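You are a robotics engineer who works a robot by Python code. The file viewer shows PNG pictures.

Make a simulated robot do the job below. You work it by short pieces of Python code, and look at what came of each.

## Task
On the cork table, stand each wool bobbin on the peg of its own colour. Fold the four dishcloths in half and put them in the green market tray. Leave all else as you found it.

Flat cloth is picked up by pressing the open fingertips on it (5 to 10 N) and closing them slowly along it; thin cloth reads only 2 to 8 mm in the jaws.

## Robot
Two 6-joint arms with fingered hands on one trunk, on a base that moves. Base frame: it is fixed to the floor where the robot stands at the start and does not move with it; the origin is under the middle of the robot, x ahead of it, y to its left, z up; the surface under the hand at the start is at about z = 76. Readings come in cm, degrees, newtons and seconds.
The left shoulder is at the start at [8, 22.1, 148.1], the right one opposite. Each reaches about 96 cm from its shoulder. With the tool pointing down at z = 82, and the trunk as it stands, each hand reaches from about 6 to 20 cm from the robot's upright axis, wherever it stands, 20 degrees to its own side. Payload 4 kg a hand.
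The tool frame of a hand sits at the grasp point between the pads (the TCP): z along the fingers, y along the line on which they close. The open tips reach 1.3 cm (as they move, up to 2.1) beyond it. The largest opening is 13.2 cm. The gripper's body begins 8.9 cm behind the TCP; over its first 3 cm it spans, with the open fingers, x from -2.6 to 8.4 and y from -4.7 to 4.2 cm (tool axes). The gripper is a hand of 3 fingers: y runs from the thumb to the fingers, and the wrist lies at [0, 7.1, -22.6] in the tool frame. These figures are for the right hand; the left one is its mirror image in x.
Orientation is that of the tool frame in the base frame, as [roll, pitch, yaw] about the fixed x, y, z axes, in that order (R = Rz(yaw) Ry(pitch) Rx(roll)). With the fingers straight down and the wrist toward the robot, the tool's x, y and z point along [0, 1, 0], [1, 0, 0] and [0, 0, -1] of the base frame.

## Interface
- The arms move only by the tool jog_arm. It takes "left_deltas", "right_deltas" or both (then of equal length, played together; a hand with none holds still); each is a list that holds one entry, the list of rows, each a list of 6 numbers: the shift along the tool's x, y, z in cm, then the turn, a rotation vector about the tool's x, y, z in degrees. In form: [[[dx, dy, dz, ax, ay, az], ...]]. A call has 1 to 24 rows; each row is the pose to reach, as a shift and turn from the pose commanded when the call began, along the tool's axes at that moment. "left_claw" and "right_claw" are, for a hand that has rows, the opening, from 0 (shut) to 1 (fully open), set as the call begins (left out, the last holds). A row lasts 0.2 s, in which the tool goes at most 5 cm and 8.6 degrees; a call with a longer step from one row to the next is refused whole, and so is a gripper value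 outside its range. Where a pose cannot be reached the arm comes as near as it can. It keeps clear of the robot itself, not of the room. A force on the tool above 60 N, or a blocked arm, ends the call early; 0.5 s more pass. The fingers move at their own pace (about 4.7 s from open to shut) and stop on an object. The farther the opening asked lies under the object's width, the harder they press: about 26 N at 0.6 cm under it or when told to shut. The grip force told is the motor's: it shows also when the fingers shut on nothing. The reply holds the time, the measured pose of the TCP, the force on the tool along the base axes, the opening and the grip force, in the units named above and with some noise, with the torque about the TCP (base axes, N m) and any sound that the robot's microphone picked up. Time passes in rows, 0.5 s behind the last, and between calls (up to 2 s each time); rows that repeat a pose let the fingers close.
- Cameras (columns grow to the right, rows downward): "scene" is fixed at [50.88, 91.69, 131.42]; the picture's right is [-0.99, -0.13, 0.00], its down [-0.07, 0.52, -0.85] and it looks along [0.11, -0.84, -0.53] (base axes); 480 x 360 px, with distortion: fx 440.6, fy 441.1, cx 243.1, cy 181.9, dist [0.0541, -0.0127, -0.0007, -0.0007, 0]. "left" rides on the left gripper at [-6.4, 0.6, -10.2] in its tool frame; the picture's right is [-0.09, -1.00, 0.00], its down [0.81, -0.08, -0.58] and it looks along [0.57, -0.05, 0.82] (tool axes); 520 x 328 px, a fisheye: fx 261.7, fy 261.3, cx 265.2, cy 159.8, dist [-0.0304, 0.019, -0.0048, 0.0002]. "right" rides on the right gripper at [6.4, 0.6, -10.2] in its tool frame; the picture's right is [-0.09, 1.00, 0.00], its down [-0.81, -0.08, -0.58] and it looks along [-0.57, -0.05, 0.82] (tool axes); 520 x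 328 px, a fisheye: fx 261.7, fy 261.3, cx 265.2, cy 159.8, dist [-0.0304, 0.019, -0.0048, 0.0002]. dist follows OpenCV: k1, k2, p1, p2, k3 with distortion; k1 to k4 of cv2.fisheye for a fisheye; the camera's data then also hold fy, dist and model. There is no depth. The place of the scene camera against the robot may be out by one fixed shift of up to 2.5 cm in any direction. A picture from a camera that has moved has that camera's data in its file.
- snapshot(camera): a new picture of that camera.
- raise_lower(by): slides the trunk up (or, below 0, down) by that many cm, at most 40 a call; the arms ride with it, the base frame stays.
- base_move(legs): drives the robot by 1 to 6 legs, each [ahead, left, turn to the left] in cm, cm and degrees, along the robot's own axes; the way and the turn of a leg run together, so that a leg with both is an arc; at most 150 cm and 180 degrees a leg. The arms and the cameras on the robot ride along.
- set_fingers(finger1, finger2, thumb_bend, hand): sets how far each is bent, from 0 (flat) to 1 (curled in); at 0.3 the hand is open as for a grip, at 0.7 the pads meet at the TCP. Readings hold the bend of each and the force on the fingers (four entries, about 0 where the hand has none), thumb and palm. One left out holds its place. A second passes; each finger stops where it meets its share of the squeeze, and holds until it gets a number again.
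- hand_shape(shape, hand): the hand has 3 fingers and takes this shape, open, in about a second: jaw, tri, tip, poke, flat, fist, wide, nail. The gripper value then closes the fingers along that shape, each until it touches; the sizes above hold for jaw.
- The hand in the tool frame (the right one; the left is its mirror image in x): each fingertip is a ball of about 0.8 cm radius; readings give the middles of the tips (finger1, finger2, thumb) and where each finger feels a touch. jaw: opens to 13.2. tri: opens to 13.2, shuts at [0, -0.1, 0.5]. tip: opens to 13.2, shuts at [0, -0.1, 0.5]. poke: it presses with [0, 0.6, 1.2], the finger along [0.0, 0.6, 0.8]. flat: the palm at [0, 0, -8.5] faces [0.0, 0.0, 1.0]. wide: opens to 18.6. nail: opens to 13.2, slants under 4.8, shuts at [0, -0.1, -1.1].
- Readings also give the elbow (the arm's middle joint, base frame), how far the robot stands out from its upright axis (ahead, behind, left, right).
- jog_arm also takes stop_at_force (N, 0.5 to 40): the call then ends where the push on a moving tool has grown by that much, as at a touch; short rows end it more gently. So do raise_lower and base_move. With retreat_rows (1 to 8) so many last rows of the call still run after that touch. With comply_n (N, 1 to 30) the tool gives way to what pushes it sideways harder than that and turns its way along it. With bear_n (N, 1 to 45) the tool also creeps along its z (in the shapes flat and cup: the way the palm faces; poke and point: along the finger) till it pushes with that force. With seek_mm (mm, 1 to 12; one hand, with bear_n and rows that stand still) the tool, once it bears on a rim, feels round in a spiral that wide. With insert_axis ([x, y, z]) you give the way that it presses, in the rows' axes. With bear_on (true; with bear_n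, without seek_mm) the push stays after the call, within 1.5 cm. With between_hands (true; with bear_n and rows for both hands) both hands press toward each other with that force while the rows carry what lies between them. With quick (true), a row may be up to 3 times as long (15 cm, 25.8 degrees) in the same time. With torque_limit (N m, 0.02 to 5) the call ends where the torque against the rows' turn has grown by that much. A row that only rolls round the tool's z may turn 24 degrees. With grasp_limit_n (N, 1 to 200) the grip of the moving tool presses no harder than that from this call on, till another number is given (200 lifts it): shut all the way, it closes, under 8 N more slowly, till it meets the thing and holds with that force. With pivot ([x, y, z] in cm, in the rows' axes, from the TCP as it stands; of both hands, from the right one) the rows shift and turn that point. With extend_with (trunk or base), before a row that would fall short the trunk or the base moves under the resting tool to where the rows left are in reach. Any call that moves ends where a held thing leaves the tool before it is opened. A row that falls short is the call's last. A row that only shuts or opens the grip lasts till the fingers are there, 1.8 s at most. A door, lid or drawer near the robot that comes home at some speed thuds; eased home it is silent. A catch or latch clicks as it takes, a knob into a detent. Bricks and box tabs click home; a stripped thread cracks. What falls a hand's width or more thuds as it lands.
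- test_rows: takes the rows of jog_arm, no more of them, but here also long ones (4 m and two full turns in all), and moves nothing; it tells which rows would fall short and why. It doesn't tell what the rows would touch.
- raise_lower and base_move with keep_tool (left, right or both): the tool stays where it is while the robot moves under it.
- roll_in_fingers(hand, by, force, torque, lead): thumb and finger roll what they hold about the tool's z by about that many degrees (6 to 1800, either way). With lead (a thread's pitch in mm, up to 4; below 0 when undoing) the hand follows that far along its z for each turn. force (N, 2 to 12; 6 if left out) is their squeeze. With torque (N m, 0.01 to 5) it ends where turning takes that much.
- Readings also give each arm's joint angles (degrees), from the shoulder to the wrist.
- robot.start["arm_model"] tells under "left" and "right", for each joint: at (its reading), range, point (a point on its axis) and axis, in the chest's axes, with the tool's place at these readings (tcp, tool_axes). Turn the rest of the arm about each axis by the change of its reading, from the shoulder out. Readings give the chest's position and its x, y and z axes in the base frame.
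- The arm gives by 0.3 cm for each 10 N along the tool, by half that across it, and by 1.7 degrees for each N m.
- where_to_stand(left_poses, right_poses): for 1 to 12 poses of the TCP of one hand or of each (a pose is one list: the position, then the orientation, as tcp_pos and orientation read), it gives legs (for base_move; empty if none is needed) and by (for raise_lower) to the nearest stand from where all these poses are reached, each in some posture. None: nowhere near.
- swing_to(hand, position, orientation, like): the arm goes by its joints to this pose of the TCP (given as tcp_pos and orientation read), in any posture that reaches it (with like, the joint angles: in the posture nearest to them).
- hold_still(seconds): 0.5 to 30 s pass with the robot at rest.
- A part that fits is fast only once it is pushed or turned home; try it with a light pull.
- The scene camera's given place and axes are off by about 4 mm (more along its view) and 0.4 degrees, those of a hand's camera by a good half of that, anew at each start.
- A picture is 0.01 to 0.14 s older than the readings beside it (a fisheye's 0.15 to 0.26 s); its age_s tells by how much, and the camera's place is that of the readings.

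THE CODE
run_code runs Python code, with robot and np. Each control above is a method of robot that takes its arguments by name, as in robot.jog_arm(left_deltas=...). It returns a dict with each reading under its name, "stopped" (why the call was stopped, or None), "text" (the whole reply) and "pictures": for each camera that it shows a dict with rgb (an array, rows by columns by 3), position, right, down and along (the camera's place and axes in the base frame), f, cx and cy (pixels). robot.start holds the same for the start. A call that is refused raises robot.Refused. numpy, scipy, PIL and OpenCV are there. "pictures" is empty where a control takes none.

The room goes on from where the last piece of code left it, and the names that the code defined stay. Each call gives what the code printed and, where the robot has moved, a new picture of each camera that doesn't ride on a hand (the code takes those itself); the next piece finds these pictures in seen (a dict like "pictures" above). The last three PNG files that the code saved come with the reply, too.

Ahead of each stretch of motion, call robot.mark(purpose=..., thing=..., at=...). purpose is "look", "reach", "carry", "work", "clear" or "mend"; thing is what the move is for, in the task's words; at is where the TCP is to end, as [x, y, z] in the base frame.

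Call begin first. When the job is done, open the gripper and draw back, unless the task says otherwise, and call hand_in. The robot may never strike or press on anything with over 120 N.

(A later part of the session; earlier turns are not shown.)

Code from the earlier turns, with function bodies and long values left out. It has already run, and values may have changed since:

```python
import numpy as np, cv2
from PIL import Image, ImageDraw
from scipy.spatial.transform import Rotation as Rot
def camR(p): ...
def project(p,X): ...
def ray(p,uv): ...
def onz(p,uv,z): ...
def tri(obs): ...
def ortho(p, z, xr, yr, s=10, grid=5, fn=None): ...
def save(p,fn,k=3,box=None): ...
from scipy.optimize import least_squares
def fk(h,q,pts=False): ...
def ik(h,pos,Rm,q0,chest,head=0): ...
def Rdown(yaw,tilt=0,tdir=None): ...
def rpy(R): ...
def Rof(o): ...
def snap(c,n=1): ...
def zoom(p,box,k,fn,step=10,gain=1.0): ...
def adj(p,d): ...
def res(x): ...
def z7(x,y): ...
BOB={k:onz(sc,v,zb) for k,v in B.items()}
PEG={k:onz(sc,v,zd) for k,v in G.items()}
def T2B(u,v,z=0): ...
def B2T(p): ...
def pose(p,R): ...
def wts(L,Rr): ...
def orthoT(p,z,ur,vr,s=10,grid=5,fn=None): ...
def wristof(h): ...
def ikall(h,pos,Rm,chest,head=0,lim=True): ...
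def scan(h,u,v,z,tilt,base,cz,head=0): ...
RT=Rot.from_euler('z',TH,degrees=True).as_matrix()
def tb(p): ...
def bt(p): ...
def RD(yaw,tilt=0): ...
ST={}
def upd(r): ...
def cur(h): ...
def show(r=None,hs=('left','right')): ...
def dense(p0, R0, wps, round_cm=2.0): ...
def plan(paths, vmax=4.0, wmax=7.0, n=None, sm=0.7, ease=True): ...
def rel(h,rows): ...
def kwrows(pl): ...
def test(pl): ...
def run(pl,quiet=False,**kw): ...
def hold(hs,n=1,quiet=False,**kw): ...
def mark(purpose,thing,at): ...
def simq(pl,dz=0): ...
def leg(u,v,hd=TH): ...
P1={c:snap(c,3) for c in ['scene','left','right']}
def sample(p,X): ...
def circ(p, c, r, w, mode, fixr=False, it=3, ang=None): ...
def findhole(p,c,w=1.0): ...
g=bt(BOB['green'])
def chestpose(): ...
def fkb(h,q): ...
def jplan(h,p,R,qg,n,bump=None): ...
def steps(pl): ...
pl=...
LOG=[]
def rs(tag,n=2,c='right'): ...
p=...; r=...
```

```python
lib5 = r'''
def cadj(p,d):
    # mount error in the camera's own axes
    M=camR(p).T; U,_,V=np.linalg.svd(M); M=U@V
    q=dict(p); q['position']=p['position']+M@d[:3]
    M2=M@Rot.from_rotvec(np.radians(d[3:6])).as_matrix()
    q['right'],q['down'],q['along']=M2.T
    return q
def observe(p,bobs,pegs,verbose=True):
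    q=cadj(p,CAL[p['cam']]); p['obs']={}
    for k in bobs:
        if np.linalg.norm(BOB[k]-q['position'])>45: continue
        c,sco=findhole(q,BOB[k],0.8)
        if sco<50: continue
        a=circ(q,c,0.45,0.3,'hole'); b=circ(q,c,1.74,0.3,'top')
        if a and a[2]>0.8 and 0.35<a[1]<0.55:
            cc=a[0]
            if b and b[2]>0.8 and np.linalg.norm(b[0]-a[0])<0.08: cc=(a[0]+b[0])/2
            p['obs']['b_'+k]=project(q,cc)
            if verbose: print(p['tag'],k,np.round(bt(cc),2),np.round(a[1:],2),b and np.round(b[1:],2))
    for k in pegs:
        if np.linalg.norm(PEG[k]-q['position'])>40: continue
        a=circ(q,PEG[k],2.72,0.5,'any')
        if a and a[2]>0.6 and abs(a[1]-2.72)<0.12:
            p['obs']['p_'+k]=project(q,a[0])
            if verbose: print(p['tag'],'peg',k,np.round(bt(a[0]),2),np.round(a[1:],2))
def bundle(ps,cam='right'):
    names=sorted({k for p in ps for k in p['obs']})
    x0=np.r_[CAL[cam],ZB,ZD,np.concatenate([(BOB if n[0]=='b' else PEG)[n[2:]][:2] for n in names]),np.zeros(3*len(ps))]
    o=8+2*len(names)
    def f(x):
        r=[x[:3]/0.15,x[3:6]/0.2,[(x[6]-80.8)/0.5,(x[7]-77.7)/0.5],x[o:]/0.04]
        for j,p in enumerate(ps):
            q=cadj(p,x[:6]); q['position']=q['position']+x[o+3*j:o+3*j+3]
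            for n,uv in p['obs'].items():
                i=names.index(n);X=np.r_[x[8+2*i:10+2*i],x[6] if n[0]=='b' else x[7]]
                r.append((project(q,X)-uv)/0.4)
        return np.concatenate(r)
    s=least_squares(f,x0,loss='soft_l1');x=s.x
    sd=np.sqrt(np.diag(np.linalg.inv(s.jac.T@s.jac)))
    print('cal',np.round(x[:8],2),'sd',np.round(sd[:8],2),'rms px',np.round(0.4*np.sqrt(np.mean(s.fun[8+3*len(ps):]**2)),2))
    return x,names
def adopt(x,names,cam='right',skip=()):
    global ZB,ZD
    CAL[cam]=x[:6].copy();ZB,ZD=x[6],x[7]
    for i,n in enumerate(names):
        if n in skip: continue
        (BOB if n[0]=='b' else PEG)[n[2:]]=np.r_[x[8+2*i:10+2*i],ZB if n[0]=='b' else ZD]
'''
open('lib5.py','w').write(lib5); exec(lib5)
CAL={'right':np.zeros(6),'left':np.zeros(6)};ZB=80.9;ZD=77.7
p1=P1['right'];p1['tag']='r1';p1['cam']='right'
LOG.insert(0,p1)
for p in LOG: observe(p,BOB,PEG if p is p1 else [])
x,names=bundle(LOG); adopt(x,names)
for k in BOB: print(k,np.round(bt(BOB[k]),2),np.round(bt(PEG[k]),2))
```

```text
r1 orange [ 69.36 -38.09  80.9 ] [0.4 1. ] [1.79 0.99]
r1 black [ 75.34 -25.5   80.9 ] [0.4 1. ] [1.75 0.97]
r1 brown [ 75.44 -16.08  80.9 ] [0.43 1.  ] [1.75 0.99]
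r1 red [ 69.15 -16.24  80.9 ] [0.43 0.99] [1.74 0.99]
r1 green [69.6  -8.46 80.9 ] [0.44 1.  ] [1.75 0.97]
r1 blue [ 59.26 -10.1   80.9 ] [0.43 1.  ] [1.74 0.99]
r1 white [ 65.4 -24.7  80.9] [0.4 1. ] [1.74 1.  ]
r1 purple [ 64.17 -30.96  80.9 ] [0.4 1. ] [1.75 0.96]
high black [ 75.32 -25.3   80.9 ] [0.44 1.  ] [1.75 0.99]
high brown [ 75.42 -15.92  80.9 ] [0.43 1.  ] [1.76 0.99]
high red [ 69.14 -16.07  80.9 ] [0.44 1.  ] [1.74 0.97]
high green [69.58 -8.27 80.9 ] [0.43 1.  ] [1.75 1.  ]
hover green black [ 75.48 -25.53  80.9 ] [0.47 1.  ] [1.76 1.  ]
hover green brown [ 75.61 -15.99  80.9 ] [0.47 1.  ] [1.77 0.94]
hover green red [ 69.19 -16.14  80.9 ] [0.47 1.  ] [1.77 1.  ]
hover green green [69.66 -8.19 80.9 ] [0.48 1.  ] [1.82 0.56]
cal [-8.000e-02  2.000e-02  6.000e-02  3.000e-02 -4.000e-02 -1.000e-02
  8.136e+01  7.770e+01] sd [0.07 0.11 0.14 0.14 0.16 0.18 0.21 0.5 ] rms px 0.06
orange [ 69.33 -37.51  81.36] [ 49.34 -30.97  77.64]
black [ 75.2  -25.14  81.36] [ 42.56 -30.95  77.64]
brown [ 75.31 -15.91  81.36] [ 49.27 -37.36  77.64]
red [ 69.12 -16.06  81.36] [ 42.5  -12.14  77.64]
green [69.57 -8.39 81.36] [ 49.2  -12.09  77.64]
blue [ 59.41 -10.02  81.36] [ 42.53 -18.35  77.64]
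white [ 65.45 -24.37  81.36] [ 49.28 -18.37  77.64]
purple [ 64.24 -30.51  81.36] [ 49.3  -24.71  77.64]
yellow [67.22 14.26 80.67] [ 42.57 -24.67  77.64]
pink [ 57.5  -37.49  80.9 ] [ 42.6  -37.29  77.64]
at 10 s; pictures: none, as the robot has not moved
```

```python
RB=RD(225); ZG=80.2
def gpose(k,R=RB): return np.r_[(BOB[k]-0.12*R[:,1])[:2],ZG]
BOB['yellow'][2]=ZB; BOB['pink']=np.r_[tb([57.55,-37.1,0])[:2],ZB]
mark('reach','green wool bobbin',gpose('green'))
gp=gpose('green')
r=run(plan({'right':[(gp+[0,0,2.5],RB),(gp,RB)]},vmax=2.5,sm=0.3))
p=rs('at green'); observe(p,BOB,[]); save(p,'a.png',2)
r=hold(['right'],right_claw=0.0,grasp_limit_n=10)
print(r['text'])
p=rs('grip green'); observe(p,BOB,[]); save(p,'b.png',2)
```

```text
> right joints allow a turn about the tool's z of: [290.0, -50.0]
right T [69.66 -8.49 80.07] rpy [-179.8    0.  -135.1] w 5.65 gf 0.1 F [-0.4, 0.3, 0.7] q [-20.1, 25.1, 0.0, 71.3, -36.7, -79.4, -113.0]
t 11.5 chest [ 6.200e+00 -1.000e-01  1.351e+02] base [5.66, 2.39, 24.8]
at green brown [ 75.29 -15.93  81.36] [0.46 1.  ] [1.7 1. ]
at green red [ 69.12 -16.07  81.36] [0.46 1.  ] [1.7  0.88]
at green green [69.57 -8.43 81.36] [0.47 1.  ] [1.78 0.57]
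  > right joints allow a turn about the tool's z of: [290.0, -50.0]
right T [69.68 -8.49 80.12] rpy [-1.797e+02  1.000e-01 -1.350e+02] w 2.74 gf 10.3 F [-0.2, 0.4, 0.7] q [-20.1, 25.1, 0.0, 71.3, -36.7, -79.4, -113.1]
t 13.6 chest [ 6.200e+00 -1.000e-01  1.351e+02] base [5.66, 2.39, 24.8]
clock: 13.6
left_tcp_pos: [32.18, 54.01, 88.18]
left_orientation: [-180.0, -0.1, -25.5]
left_wrist_force: [-0.4, 0.1, -0.1]
left_mean force: [-0.37, 0.2, -0.01]
left_ft_torque: [-0.02, -0.07, 0.0]
left_width: 4.21
left_finger_force: 0.0
left_shape: jaw
left_bend: [0.57, 0.57, 0.57]
left_finger forces: [0.0, 0.1, 0.1, 0.0, 0.0, 0.1]
left_fingertips: [[-1.14, 2.85, 0.5], [1.17, 2.89, 0.5], [0.0, -3.01, 0.44]]
left_joint angles: [15.9, -2.9, 0.0, 122.2, -15.1, -82.0, -159.1]
left_elbow: [4.9, 26.9, 97.4]
right_tcp_pos: [66.93, 21.17, 80.12]
right_orientation: [-179.7, 0.1, -110.5]
right_wrist_force: [-0.2, 0.4, 0.7]
right_mean force: [-0.19, 0.18, 0.72]
right_ft_torque: [-0.04, -0.01, 0.01]
right_width: 2.74
right_finger_force: 10.3
right_shape: jaw
right_bend: [0.61, 0.62, 0.62]
right_finger forces: [5.4, 3.9, 0.0, 0.0, 9.3, 0.0]
right_fingertips: [[1.19, 2.31, 0.51], [-1.17, 2.17, 0.51], [0.0, -2.11, 0.4]]
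right_touch: [[1.06, 1.66, 0.51], [-0.8, 1.61, 0.44], [-0.03, -1.36, 0.45]]
right_joint angles: [-20.1, 25.1, 0.0, 71.3, -36.7, -79.4, -113.1]
right_elbow: [35.7, -0.8, 102.7]
right joints allow a turn about the tool's z of: [290.0, -50.0]
trunk travel left (down, up): [-60.3, 23.7]
robot x, y, heading: [5.66, 2.39, 24.8]
stands out: [69.0, 29.0, 43.0, 31.0]
chest position: [5.7, 2.45, 135.08]
chest axes: [[0.9077, 0.4196, -0.0023], [-0.4196, 0.9077, -0.0006], [0.0018, 0.0015, 1.0]]
grip green brown [ 75.39 -15.95  81.36] [0.46 1.  ] [1.71 0.97]
grip green red [ 69.19 -16.1   81.36] [0.46 1.  ] [1.71 0.88]
grip green green [69.42 -8.15 81.36] [0.47 1.  ] [1.81 0.53]
at 14 s; pictures: scene, a.png, b.png
```

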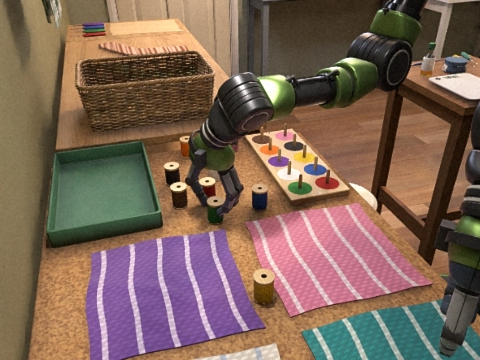

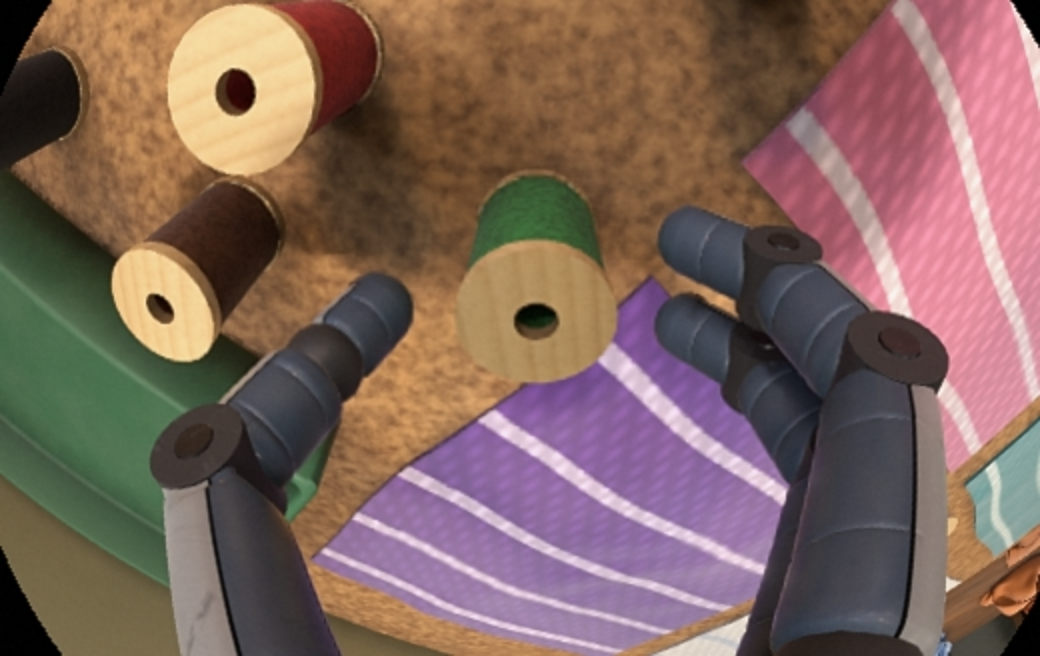

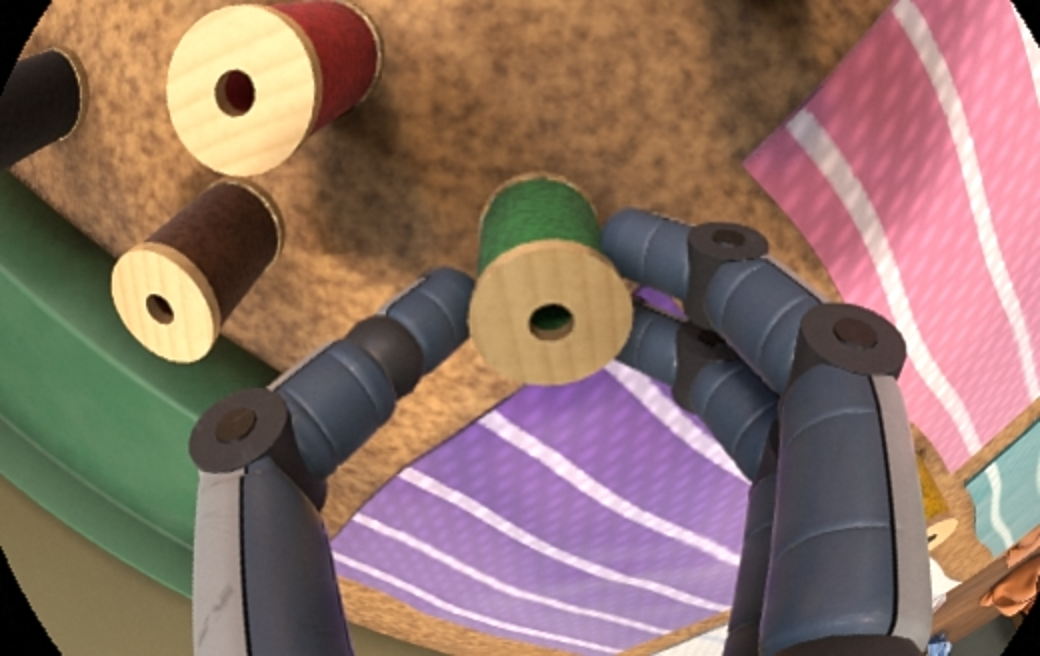

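```python
def inhand(p,ztop):
    # hole centre in the tool frame, on the plane z=ztop of the tool
    q=cadj(p,CAL['right']);t,R=p['tcp']
    ql=dict(q);F=np.diag([1,-1,-1.])   # local frame with z up
    ql['position']=F@R.T@(q['position']-t)
    for k in['right','down','along']: ql[k]=F@R.T@q[k]
    c,s=findhole(ql,np.array([0,-0.3,-ztop]),0.8)
    a=circ(ql,c,0.46,0.3,'hole');b=circ(ql,a[0],1.7,0.25,'top')
    return F@a[0],a[1:],(F@b[0],b[1:]) if b else None,ql
ZTOP=-(ZB-80.1)
for p in LOG[-2:]: print(inhand(p,ZTOP)[:3])
def pegpose(k,off,z,R=RB):
    return np.r_[(PEG[k]-R@np.r_[off[:2],0])[:2],z]
off=inhand(LOG[-1],ZTOP)[0]
PEG['green']=tb([49.1,-12.0,78])
mark('carry','green wool bobbin',pegpose('green',off,81.7))
p0=cur('right')[0];pp=pegpose('green',off,88.3)
r=run(plan({'right':[(p0*[1,1,0]+[0,0,88.3],RB),(pp,RB)]},vmax=3.6,sm=0.45))
p=rs('over green',3); save(p,'a.png'); print(inhand(p,ZTOP)[:3]); observe(p,[k for k in BOB if k!='green'],PEG)
```

```text
(array([-0.00316072,  0.10620481, -1.25721529]), (np.float64(0.46704348721349503), np.float64(1.0)), (array([ 0.09861838,  0.0937468 , -1.25721529]), (np.float64(1.7898410076892726), np.float64(0.5694444444444444))))
(array([-0.0460579 ,  0.41568012, -1.25721529]), (np.float64(0.47173580929430187), np.float64(1.0)), (array([ 0.01642071,  0.32672774, -1.25721529]), (np.float64(1.8143115976878788), np.float64(0.5416666666666666))))
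  > right joints allow a turn about the tool's z of: [20.0, -50.0]
right T [ 49.41 -12.39  88.36] rpy [ 1.799e+02 -1.000e-01 -1.350e+02] w 2.77 gf 10.3 F [-0.2, 0.4, 0.2] q [-25.8, -2.6, 0.0, 122.1, -38.3, -101.4, -122.9]
t 16.2 chest [  6.1  -0.2 135.1] base [5.66, 2.39, 24.8]
(array([-0.08332743,  0.36230291, -1.25721529]), (np.float64(0.47156288957326636), np.float64(1.0)), (array([ 0.02994732,  0.34457168, -1.25721529]), (np.float64(1.795586736858259), np.float64(0.5277777777777778))))
over green black [ 75.23 -25.21  81.36] [0.43 0.99] [1.71 0.86]
over green blue [ 59.54 -10.04  81.36] [0.41 1.  ] [1.72 0.68]
over green white [ 65.53 -24.43  81.36] [0.45 0.99] [1.7  0.96]
over green purple [ 64.31 -30.57  81.36] [0.43 1.  ] [1.69 0.92]
over green yellow [67.45 14.44 81.36] [0.4  0.93] [1.68 0.61]
over green peg green [ 49.44 -12.03  78.  ] [2.72 0.78]
over green peg red [ 42.71 -11.93  77.64] [2.77 0.71]
over green peg white [ 49.5  -18.44  77.64] [2.78 0.89]
at 16 s; pictures: scene, a.png
```

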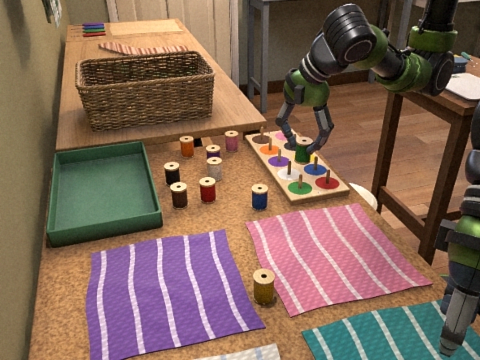

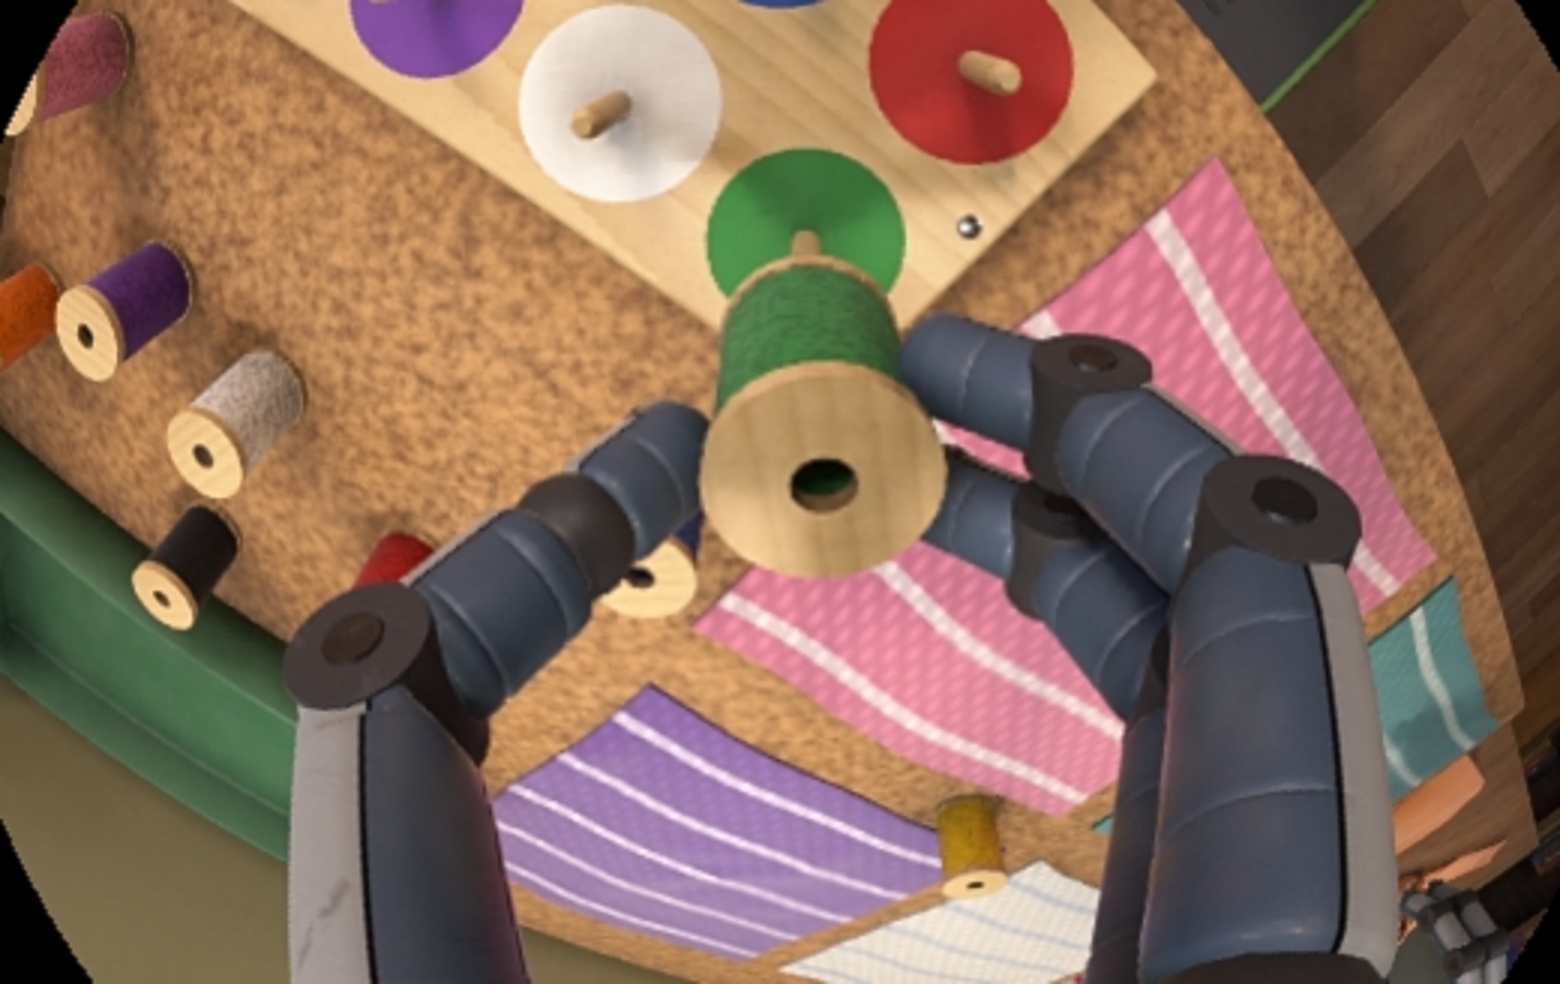

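```python
for p in LOG:
    if p['tag'] in('grip green',): p['obs'].pop('b_green',None)
x,names=bundle(LOG); adopt(x,names)
for k in BOB: print(k,np.round(bt(BOB[k]),2),np.round(bt(PEG[k]),2))
ims=[]
for p in [LOG[3],LOG[-1]]:
    t,_,_,ql=inhand(p,ZTOP); print(p['tag'],t)
    for H in [4.6,4.8,5.0]:
        c=np.array([t[0],-t[1],-(ZTOP+H)])
        g=np.arange(-2.5,2.5,0.0125);X,Y=np.meshgrid(-g,-g,indexing='ij')
        I,ok=sample(ql,c+np.stack([X,Y,0*X],-1));I=np.ascontiguousarray(I.astype(np.uint8))
        for a in np.arange(-90,91,10): cv2.circle(I,(int(200-136*np.sin(np.radians(a))),int(200-136*np.cos(np.radians(a)))),1,(0,255,255),-1)
        ims.append(I)
Image.fromarray(np.vstack([np.hstack(ims[:3]),np.hstack(ims[3:])])).save('a.png')
```

```text
cal [-6.000e-02  3.000e-02  7.000e-02  3.000e-02 -3.000e-02 -1.200e-01
  8.139e+01  7.770e+01] sd [0.05 0.1  0.14 0.11 0.11 0.14 0.17 0.5 ] rms px 0.07
orange [ 69.39 -37.47  81.39] [ 49.34 -30.97  77.64]
black [ 75.23 -25.12  81.39] [ 42.56 -30.95  77.64]
brown [ 75.32 -15.89  81.39] [ 49.27 -37.36  77.64]
red [ 69.14 -16.05  81.39] [ 42.71 -11.94  77.7 ]
green [69.57 -8.4  81.39] [ 49.49 -11.95  77.7 ]
blue [ 59.46 -10.03  81.39] [ 42.53 -18.35  77.64]
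white [ 65.49 -24.36  81.39] [ 49.48 -18.41  77.7 ]
purple [ 64.29 -30.5   81.39] [ 49.3  -24.71  77.64]
yellow [67.31 14.38 81.39] [ 42.57 -24.67  77.64]
pink [ 57.55 -37.1   81.36] [ 42.6  -37.29  77.64]
at green [-0.01192941  0.12842839 -1.25721529]
over green [-0.09147212  0.38464118 -1.25721529]
at 16 s; pictures: a.png
```

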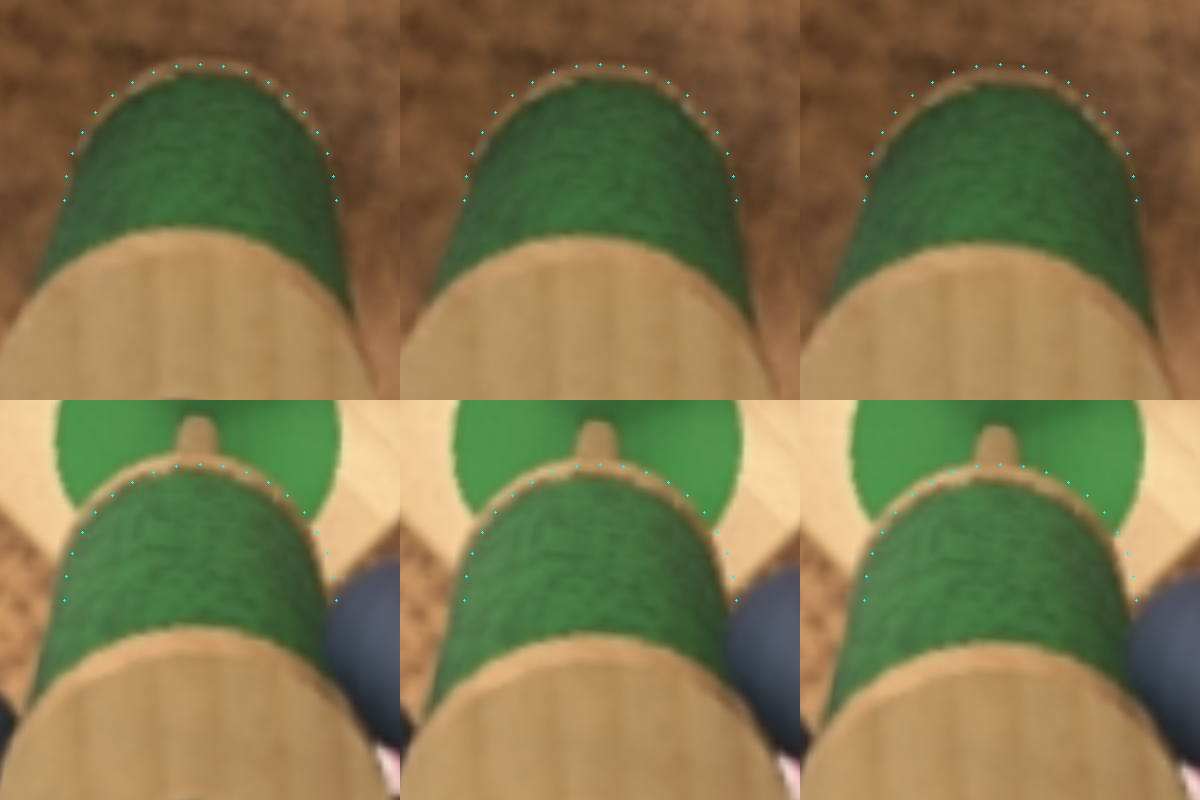

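```python
lib5=lib5.replace("q['position'])>40: continue","q['position'])>52: continue"); exec(lib5)
for k in PEG: PEG[k][2]=78.1
observe(LOG[0],[k for k in BOB if k!='yellow'],PEG,False); print(LOG[0]['obs'].keys())
observe(LOG[-1],[k for k in BOB if k!='green'],PEG,False); print(LOG[-1]['obs'].keys())
x,names=bundle(LOG); adopt(x,names)
for k in BOB: print(k,np.round(bt(BOB[k]),2),np.round(bt(PEG[k]),2))
p=LOG[-1];q=cadj(p,CAL['right'])
# peg tops: white and red
for k,uv in [('white',(586/3-.5,123/3-.5)),('red',(1006/3-.5,77/3-.5))]:
    v=ray(q,uv);d=PEG[k][:2]-q['position'][:2];t=d@v[:2]/(v[:2]@v[:2]);print(k,bt(q['position']+t*v))
```

```text
dict_keys(['b_orange', 'b_black', 'b_brown', 'b_red', 'b_green', 'b_blue', 'b_white', 'b_purple', 'p_green', 'p_red', 'p_white', 'p_blue', 'p_yellow', 'p_orange'])
dict_keys(['b_black', 'b_blue', 'b_white', 'b_purple', 'b_yellow', 'p_green', 'p_red', 'p_white'])
cal [-6.000e-02  1.000e-02  1.000e-01  4.000e-02 -2.000e-02 -1.300e-01
  8.135e+01  7.819e+01] sd [0.05 0.1  0.15 0.11 0.11 0.14 0.18 0.19] rms px 0.07
orange [ 69.39 -37.47  81.35] [ 49.28 -30.88  78.19]
black [ 75.23 -25.12  81.35] [ 42.56 -30.95  78.1 ]
brown [ 75.32 -15.89  81.35] [ 49.27 -37.36  78.1 ]
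red [ 69.14 -16.05  81.35] [ 42.75 -12.05  78.19]
green [69.57 -8.4  81.35] [ 49.36 -12.06  78.19]
blue [ 59.46 -10.03  81.35] [ 42.74 -18.34  78.19]
white [ 65.49 -24.36  81.35] [ 49.35 -18.36  78.19]
purple [ 64.29 -30.5   81.35] [ 49.3  -24.71  78.1 ]
yellow [67.3  14.39 81.35] [ 42.79 -24.68  78.19]
pink [ 57.55 -37.1   81.36] [ 42.6  -37.29  78.1 ]
white [ 49.34158324 -18.384989    81.4738072 ]
red [ 42.72664046 -12.06271225  81.38081288]
at 16 s; pictures: none, as the robot has not moved
```

```python
for i,(a,b) in enumerate([('red','green'),('blue','white'),('yellow','purple'),('black','orange'),('pink','brown')]):
    PEG[a]=tb([42.75,-12.06-6.3*i,ZD]);PEG[b]=tb([49.35,-12.06-6.3*i,ZD])
off=np.array([-0.04,0.30])
def lower(k,off,zend=81.6,f=4,R=RB):
    pp=pegpose(k,off,zend,R);p0=cur('right')[0]
    zs=[86.0,85.5]+list(np.linspace(85.0,zend,8))
    zs=[z for z in [87.5,87,86.5] if z<p0[2]-0.3]+zs
    return run({'right':[(np.r_[pp[:2],z],R) for z in zs]},stop_at_force=f)
mark('carry','green wool bobbin',pegpose('green',off,81.8))
r=lower('green',off)
p=rs('on green'); save(p,'a.png',2); print(inhand(p,ZTOP)[:1])
```

```text
> right joints allow a turn about the tool's z of: [30.0, -50.0]
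right T [ 49.5  -12.32  81.62] rpy [ 179.9   -0.2 -135. ] w 2.86 gf 10.5 F [0.4, 0.8, 2.1] q [-25.8, -5.5, 0.0, 113.4, -37.4, -92.2, -115.7]
t 19.4 chest [  6.1  -0.2 135.1] base [5.66, 2.39, 24.8]
(array([-0.07056094,  0.33435106, -1.25721529]),)
at 19 s; pictures: scene, a.png
```

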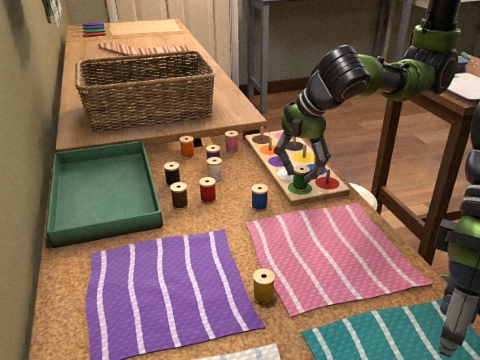

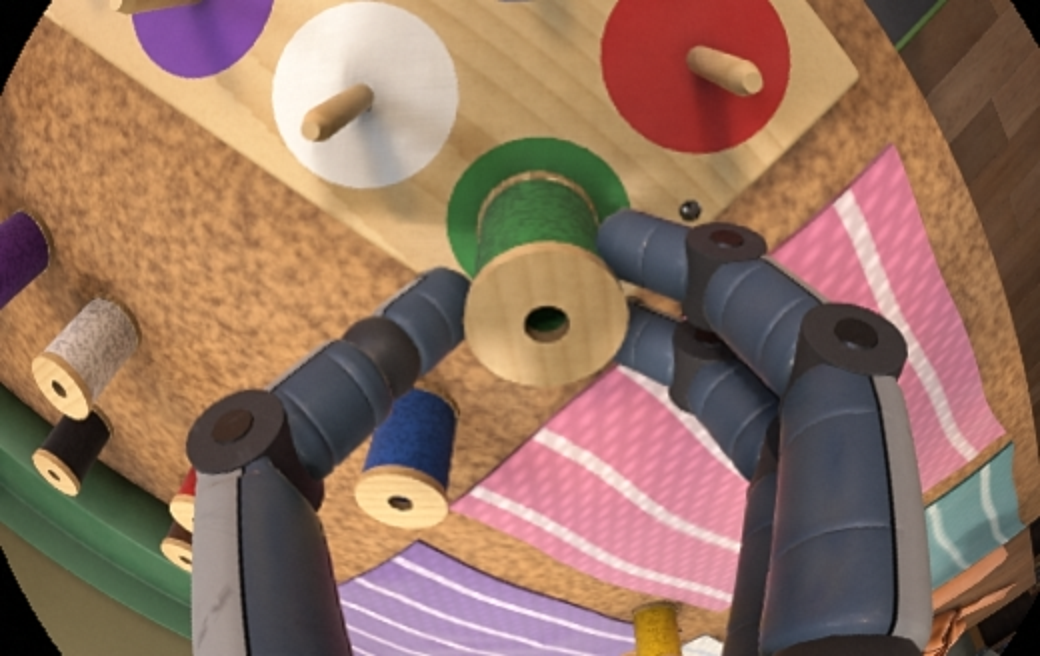

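```python
ZG=80.15; DONE=['green']
def gpose(k,R=RB): return np.r_[(BOB[k]-0.3*R[:,1])[:2],ZG]
def left_on_table(): return [k for k in BOB if k not in DONE]
def fetch(k,R=RB,claw=0.40):
    gp=gpose(k,R);p0,R0=cur('right')
    mark('reach',k+' wool bobbin',gp)
    pl=plan({'right':[(p0*[1,1,0]+[0,0,86.8],R0),(gp*[1,1,0]+[0,0,85.6],R),(gp,R)]},vmax=3.4,sm=0.4)
    pl['right']=[(p0,R0)]*2+pl['right']
    r=run(pl,right_claw=claw,quiet=True)
    if r['stopped']: return False
    p=rs('at '+k,1); t=inhand(p,ZTOP)[0]; print('at',k,'bobbin in tool',np.round(t,2),'tcp err',np.round(cur('right')[0]-gp,2),'F',ST['right_wrist_force'])
    if abs(t[0])>0.45 or abs(t[1]-0.3)>0.7: save(p,'a.png',2); return False
    r=hold(['right'],right_claw=0.0,grasp_limit_n=10,quiet=True)
    print('grip',ST['right_width'],ST['right_finger forces'])
    return 2.3<ST['right_width']<3.3
def carry(k,R=RB):
    off=np.array([-0.04,0.3]);p0,R0=cur('right');pp=pegpose(k,off,88.0,R)
    mark('carry',k+' wool bobbin',pegpose(k,off,81.7,R))
    r=run(plan({'right':[(p0*[1,1,0]+[0,0,88.6],R0),(pp+[0,0,0.4],R)]},vmax=3.6,sm=0.45),quiet=True)
    p=rs('over '+k,2); t,a,b,ql=inhand(p,ZTOP); print('in hand',np.round(t,2),np.round(a,2))
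    observe(p,[j for j in left_on_table() if j!=k],[j for j in PEG],False)
    q=cadj(p,CAL['right'])
    for n,uv in p['obs'].items():
        X=(BOB if n[0]=='b' else PEG)[n[2:]]; print('  ',n,np.round(bt(onz(q,uv,X[2])-X)[:2],2),end='')
    print()
    return p,t,ql
def bottomview(ql,t,fn=None):
    c=np.array([t[0],-t[1],-(ZTOP+4.9)])
    g=np.arange(-2.5,2.5,0.00625);X,Y=np.meshgrid(-g,-g,indexing='ij')
    I,ok=sample(ql,c+np.stack([X,Y,0*X],-1));I=np.ascontiguousarray(I.astype(np.uint8))
    for a in np.arange(-90,91,10): cv2.circle(I,(int(400-272*np.sin(np.radians(a))),int(400-272*np.cos(np.radians(a)))),1,(0,255,255),-1)
    if fn: Image.fromarray(I[:500]).save(fn)
    return I
if fetch('blue'):
    p,t,ql=carry('blue'); save(p,'a.png',2); bottomview(ql,t,'b.png')
    print(circ(ql,np.array([t[0],-t[1],-(ZTOP+4.6)]),1.53,0.2,'hole',True,ang=np.radians(np.linspace(-70,70,50))))
    t0,_,_,q0=inhand(LOG[3],ZTOP); print(t0,circ(q0,np.array([t0[0],-t0[1],-(ZTOP+4.6)]),1.53,0.2,'hole',False,ang=np.radians(np.linspace(-70,70,50))))
```

```text
at blue bobbin in tool [ 0.12  0.26 -1.26] tcp err [0.01 0.04 0.  ] F [0.1, 0.1, 0.5]
grip 2.85 [3.6, 2.6, 0.1, 0.0, 6.1, 0.0]
in hand [ 0.13  0.32 -1.26] [0.47 1.  ]
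   b_orange [-0.02 -0.02]   b_black [ 0.   -0.07]   b_purple [ 0.01 -0.08]   b_pink [0.23 0.18]   p_blue [ 0.03 -0.05]   p_purple [ 0.01 -0.05]   p_yellow [ 0.02 -0.04]   p_orange [-0.01 -0.03]   p_brown [-0.01  0.01]
(array([ 0.14384265, -0.19278896, -3.34278471]), 1.53, np.float64(0.74))
[ 0.01628394  0.13296278 -1.25721529] (array([ 0.01341481, -0.15605079, -3.34278471]), np.float64(1.5886189655954626), np.float64(1.0))
at 27 s; pictures: scene, a.png, b.png
```

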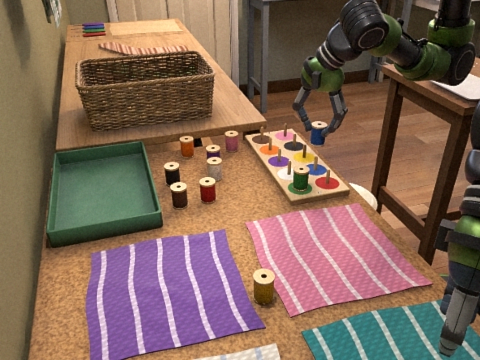

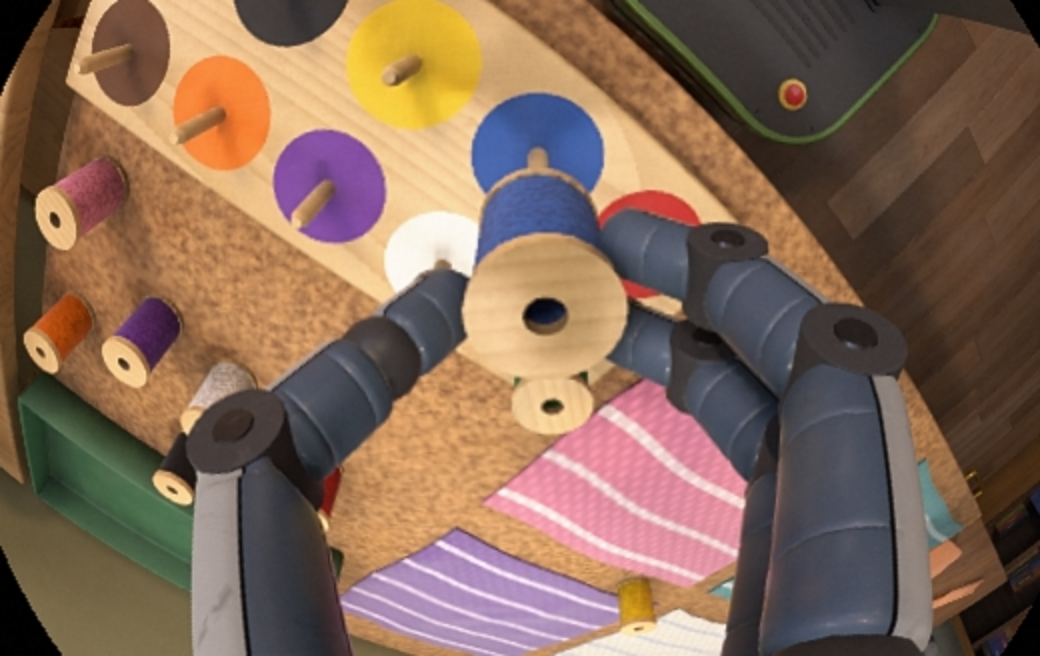

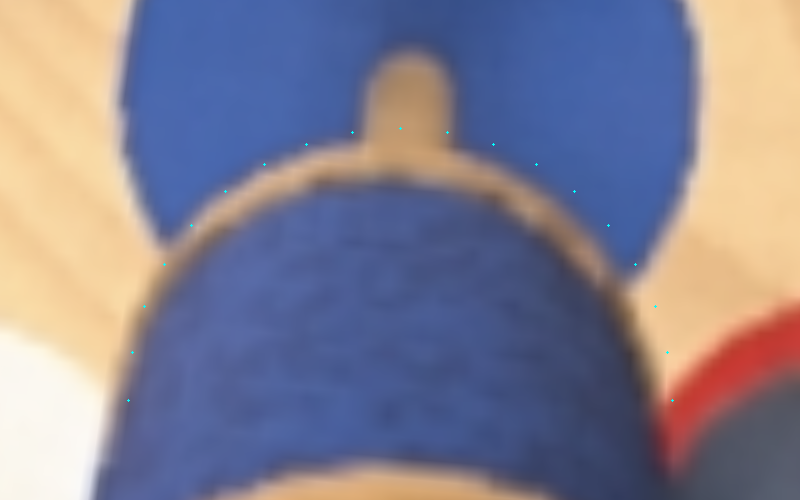

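```python
def bottom(ql,t):
    guess=np.array([t[0],t[1]-0.1])
    c=circ(ql,np.array([guess[0],-guess[1],-(ZTOP+4.6)]),1.59,0.2,'hole',True,ang=np.radians(np.linspace(-70,70,50)))
    if c is None: print('no bottom fit'); return guess,False
    b=np.array([c[0][0],-c[0][1]]); print('top',np.round(t[:2],2),'bottom',np.round(b,2),round(c[2],2))
    ok=c[2]>0.6 and np.linalg.norm(b-guess)<0.25
    return (b if ok else guess),ok
def seat(k,p,t,ql,R=RB):
    b,ok=bottom(ql,t)
    corr=np.zeros(3)
    if 'p_'+k in p['obs']:
        corr=onz(cadj(p,CAL['right']),p['obs']['p_'+k],ZD)-PEG[k]
    old=PEG[k].copy();PEG[k]=old+0.7*corr
    mark('carry',k+' wool bobbin',pegpose(k,b,81.7,R))
    r=lower(k,b,81.62,4,R);PEG[k]=old
    z=cur('right')[0][2]
    if z<82.0: DONE.append(k); return True
    save(rs('stuck '+k),'a.png',2); return False
if seat('blue',p,t,ql):
    save(rs('on blue',1),'c.png',2)
    if fetch('red'):
        p,t,ql=carry('red'); save(p,'a.png',2); bottomview(ql,t,'b.png'); bottom(ql,t)
```

```text
top [0.13 0.32] bottom [0.07 0.18] 0.84
  > right joints allow a turn about the tool's z of: [40.0, -40.0]
right T [ 42.96 -18.48  81.75] rpy [-1.797e+02  1.000e-01 -1.349e+02] w 2.81 gf 10.2 F [0.6, 0.4, 2.2] q [-20.1, -18.9, 0.0, 125.2, -36.0, -87.3, -119.1]
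t 30.5 chest [  6.1  -0.2 135.1] base [5.66, 2.39, 24.8]
at red bobbin in tool [-0.13  0.23 -1.26] tcp err [-0.04 -0.02 -0.27] F [0.2, 0.0, 0.4]
grip 2.6 [4.0, 3.1, 0.1, 0.0, 6.9, 0.1]
in hand [-0.32  0.32 -1.26] [0.48 1.  ]
   b_black [-0.09 -0.01]   b_white [-0.01  0.01]   b_purple [-0.03  0.  ]   p_red [0.04 0.01]   p_white [0.03 0.01]   p_purple [0.01 0.03]   p_orange [-0.01  0.08]
top [-0.32  0.32] bottom [-0.15  0.17] 0.74
at 41 s; pictures: scene, c.png, a.png, b.png
```

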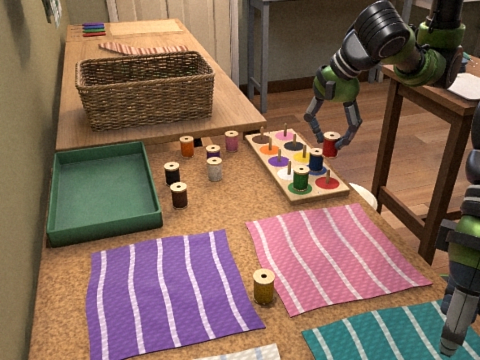

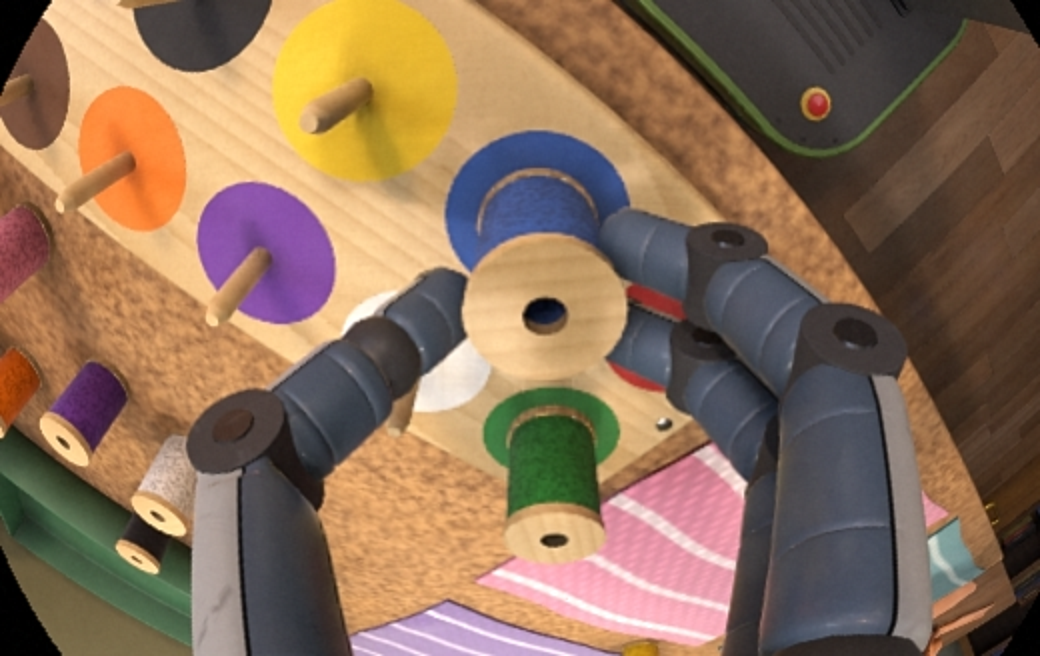

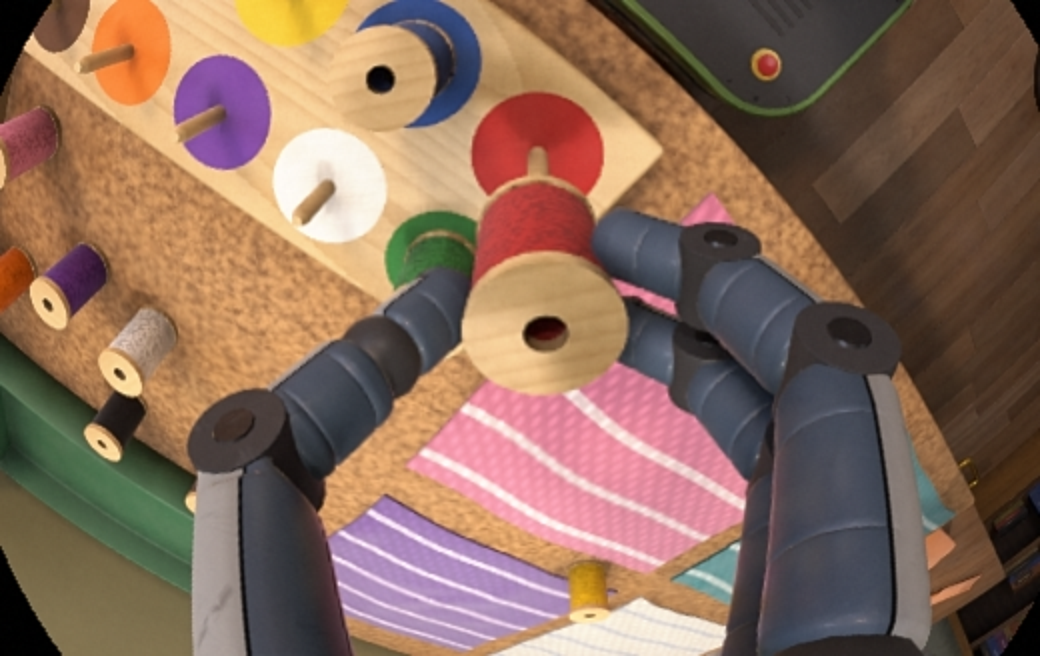

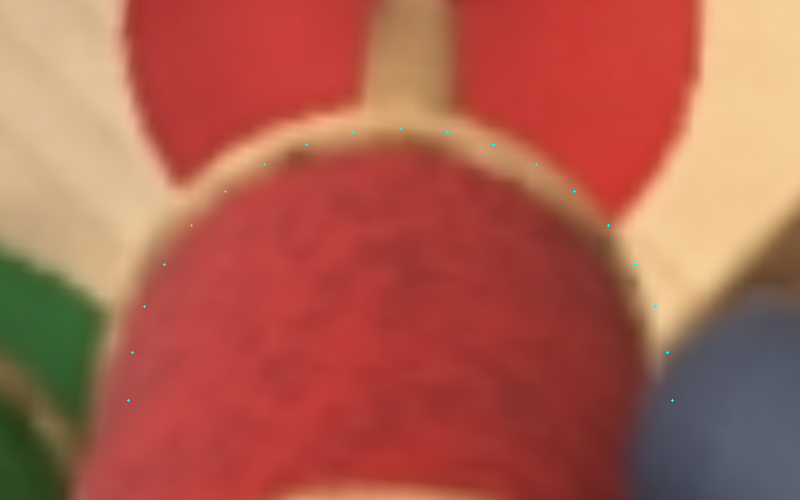

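```python
lib6 = r'''
CMD={}
def meas(h): return np.array(ST[h+'_tcp_pos'],float),Rof(ST[h+'_orientation'])
def cur(h): return CMD[h] if h in CMD else meas(h)
def blend(h,tg,k):
    p,R=meas(h);d=Rot.from_matrix(tg[1].T@R).as_rotvec()
    CMD[h]=(tg[0]+k*(p-tg[0]),tg[1]@Rot.from_rotvec(k*d).as_matrix())
def run(pl,quiet=False,**kw):
    r=upd(robot.jog_arm(**kwrows(pl),**kw))
    for h in pl:
        tg=pl[h][-1]
        if r.get('stopped') or 'bear_n' in kw or np.linalg.norm(meas(h)[0]-tg[0])>0.6: CMD.pop(h,None)
        else: blend(h,tg,0.35 if np.linalg.norm(ST[h+'_wrist_force'])<1.3 else 0.0)
    if not quiet or r.get('stopped'): show(r,tuple(pl))
    return r
def show(r=None,hs=('left','right')):
    if r is not None:
        if r.get('stopped'): print('STOPPED:',r['stopped'])
        for l in r.get('text','').split('\n'):
            if not any(l.startswith(x) for x in ('left_','right_','clock','trunk','robot x','stands','chest','left joints','right joints')) and l.strip(): print('  >',l)
    for h in hs:
        p,R=meas(h)
        print(h,'T',np.round(bt(p),2),'rpy',np.round(rpy(RT.T@R),1),'w',ST[h+'_width'],'gf',ST[h+'_finger_force'],'F',ST[h+'_wrist_force'],'q',ST[h+'_joint angles'])
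    print('t',ST['clock'],'chest',np.round(bt(ST['chest position']),1),'base',ST['robot x, y, heading'])
def rs(tag,n=2,c='right'):
    p=snap(c,n); p['tag']=tag; p['cam']=c; p['q']=ST[c+'_joint angles']
    # the tool's pose as it goes with this picture's camera data
    if c in MOUNT:
        M=camR(p).T; U,_,V=np.linalg.svd(M); R=U@V@MOUNT[c][1].T; p['tcp']=(p['position']-R@MOUNT[c][0],R)
    else: p['tcp']=meas(c)
    LOG.append(p); return p
MOUNT={}
'''
exec(lib6); open('lib6.py','w').write(lib6)
ms=[(p_['tcp'][1].T@(p_['position']-p_['tcp'][0]),p_['tcp'][1].T@camR(p_).T) for p_ in LOG[1:]]
print(np.round([m[0] for m in ms],2))
U,_,V=np.linalg.svd(np.mean([m[1] for m in ms],0))
MOUNT['right']=(np.mean([m[0] for m in ms],0),U@V);print(MOUNT)
ZGRIP=80.15-0.27
def fetch(k,R=RB,claw=0.40):
    global ZGRIP,ZTOP
    gp=gpose(k,R);p0,R0=cur('right')
    mark('reach',k+' wool bobbin',gp)
    pl=plan({'right':[(p0*[1,1,0]+[0,0,86.8],R0),(gp*[1,1,0]+[0,0,85.6],R),(gp,R)]},vmax=3.4,sm=0.4)
    pl['right']=[(p0,R0)]*2+pl['right']
    r=run(pl,right_claw=claw,quiet=True)
    if r['stopped']: return False
    p=rs('at '+k,2); ZGRIP=p['tcp'][0][2]; ZTOP=-(ZB-ZGRIP)
    t=inhand(p,ZTOP)[0]; print('at',k,'bobbin in tool',np.round(t,2),'tcp err',np.round(meas('right')[0]-gp,2),'F',ST['right_wrist_force'])
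    if abs(t[0])>0.45 or abs(t[1]-0.3)>0.7: save(p,'a.png',2); return False
    r=hold(['right'],right_claw=0.0,grasp_limit_n=10,quiet=True)
    print('grip',ST['right_width'],ST['right_finger forces'])
    return 2.3<ST['right_width']<3.3
def seat(k,p,t,ql,R=RB):
    b,ok=bottom(ql,t)
    corr=np.zeros(3)
    if 'p_'+k in p['obs']:
        corr=onz(cadj(p,CAL['right']),p['obs']['p_'+k],ZD)-PEG[k]
    old=PEG[k].copy();PEG[k]=old+0.7*corr
    ze=ZGRIP+1.5
    mark('carry',k+' wool bobbin',pegpose(k,b,ze,R))
    r=lower(k,b,ze,4,R);PEG[k]=old
    z=meas('right')[0][2]
    if z<ze+0.4: DONE.append(k); return True
    save(rs('stuck '+k),'a.png',2); return False
ZTOP=-(ZB-ZGRIP); p=rs('over red',2); observe(p,[],PEG,False); t,_,_,ql=inhand(p,ZTOP)
if seat('red',p,t,ql):
    save(rs('on red',1),'c.png',2)
    if fetch('brown'):
        p,t,ql=carry('brown'); save(p,'a.png',2); bottomview(ql,t,'b.png'); bottom(ql,t)
```

```text
[[  6.31   0.65 -10.21]
 [  6.33   0.67 -10.2 ]
 [  6.33   0.67 -10.19]
 [  6.32   0.66 -10.19]
 [  6.32   0.65 -10.21]
 [  6.34   0.65 -10.2 ]
 [  6.32   0.65 -10.2 ]
 [  6.34   0.64 -10.2 ]
 [  6.32   0.67 -10.2 ]
 [  6.34   0.69 -10.2 ]
 [  6.32   0.67 -10.19]]
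{'right': (array([  6.32772351,   0.66157458, -10.19990682]), array([[-0.09286892, -0.81428811, -0.57298363],
       [ 0.99567659, -0.07703156, -0.05190642],
       [-0.00187104, -0.57532688,  0.81792144]]))}
top [-0.16  0.31] bottom [-0.07  0.17] 0.74
right T [ 42.84 -12.22  81.45] rpy [-179.8    0.  -135. ] w 2.69 gf 10.4 F [0.8, -0.4, 1.4] q [-32.2, -14.6, 0.0, 121.3, -39.2, -94.9, -110.2]
t 43.8 chest [  6.1  -0.2 135.1] base [5.66, 2.39, 24.8]
at brown bobbin in tool [-0.04  0.24 -1.11] tcp err [-0.02  0.04  0.09] F [-0.3, 0.0, 0.1]
grip 2.65 [5.2, 4.7, 0.0, 0.0, 10.0, 0.0]
in hand [-0.12  0.39 -1.11] [0.47 1.  ]
   b_black [ 0.02 -0.12]   b_white [ 0.04 -0.05]   b_purple [ 0.05 -0.08]   p_yellow [-0.04 -0.01]   p_black [-0.06 -0.03]   p_pink [-0.07 -0.04]   p_brown [-0.05 -0.05]
top [-0.12  0.39] bottom [-0.15  0.26] 0.82
at 54 s; pictures: scene, c.png, a.png, b.png
```

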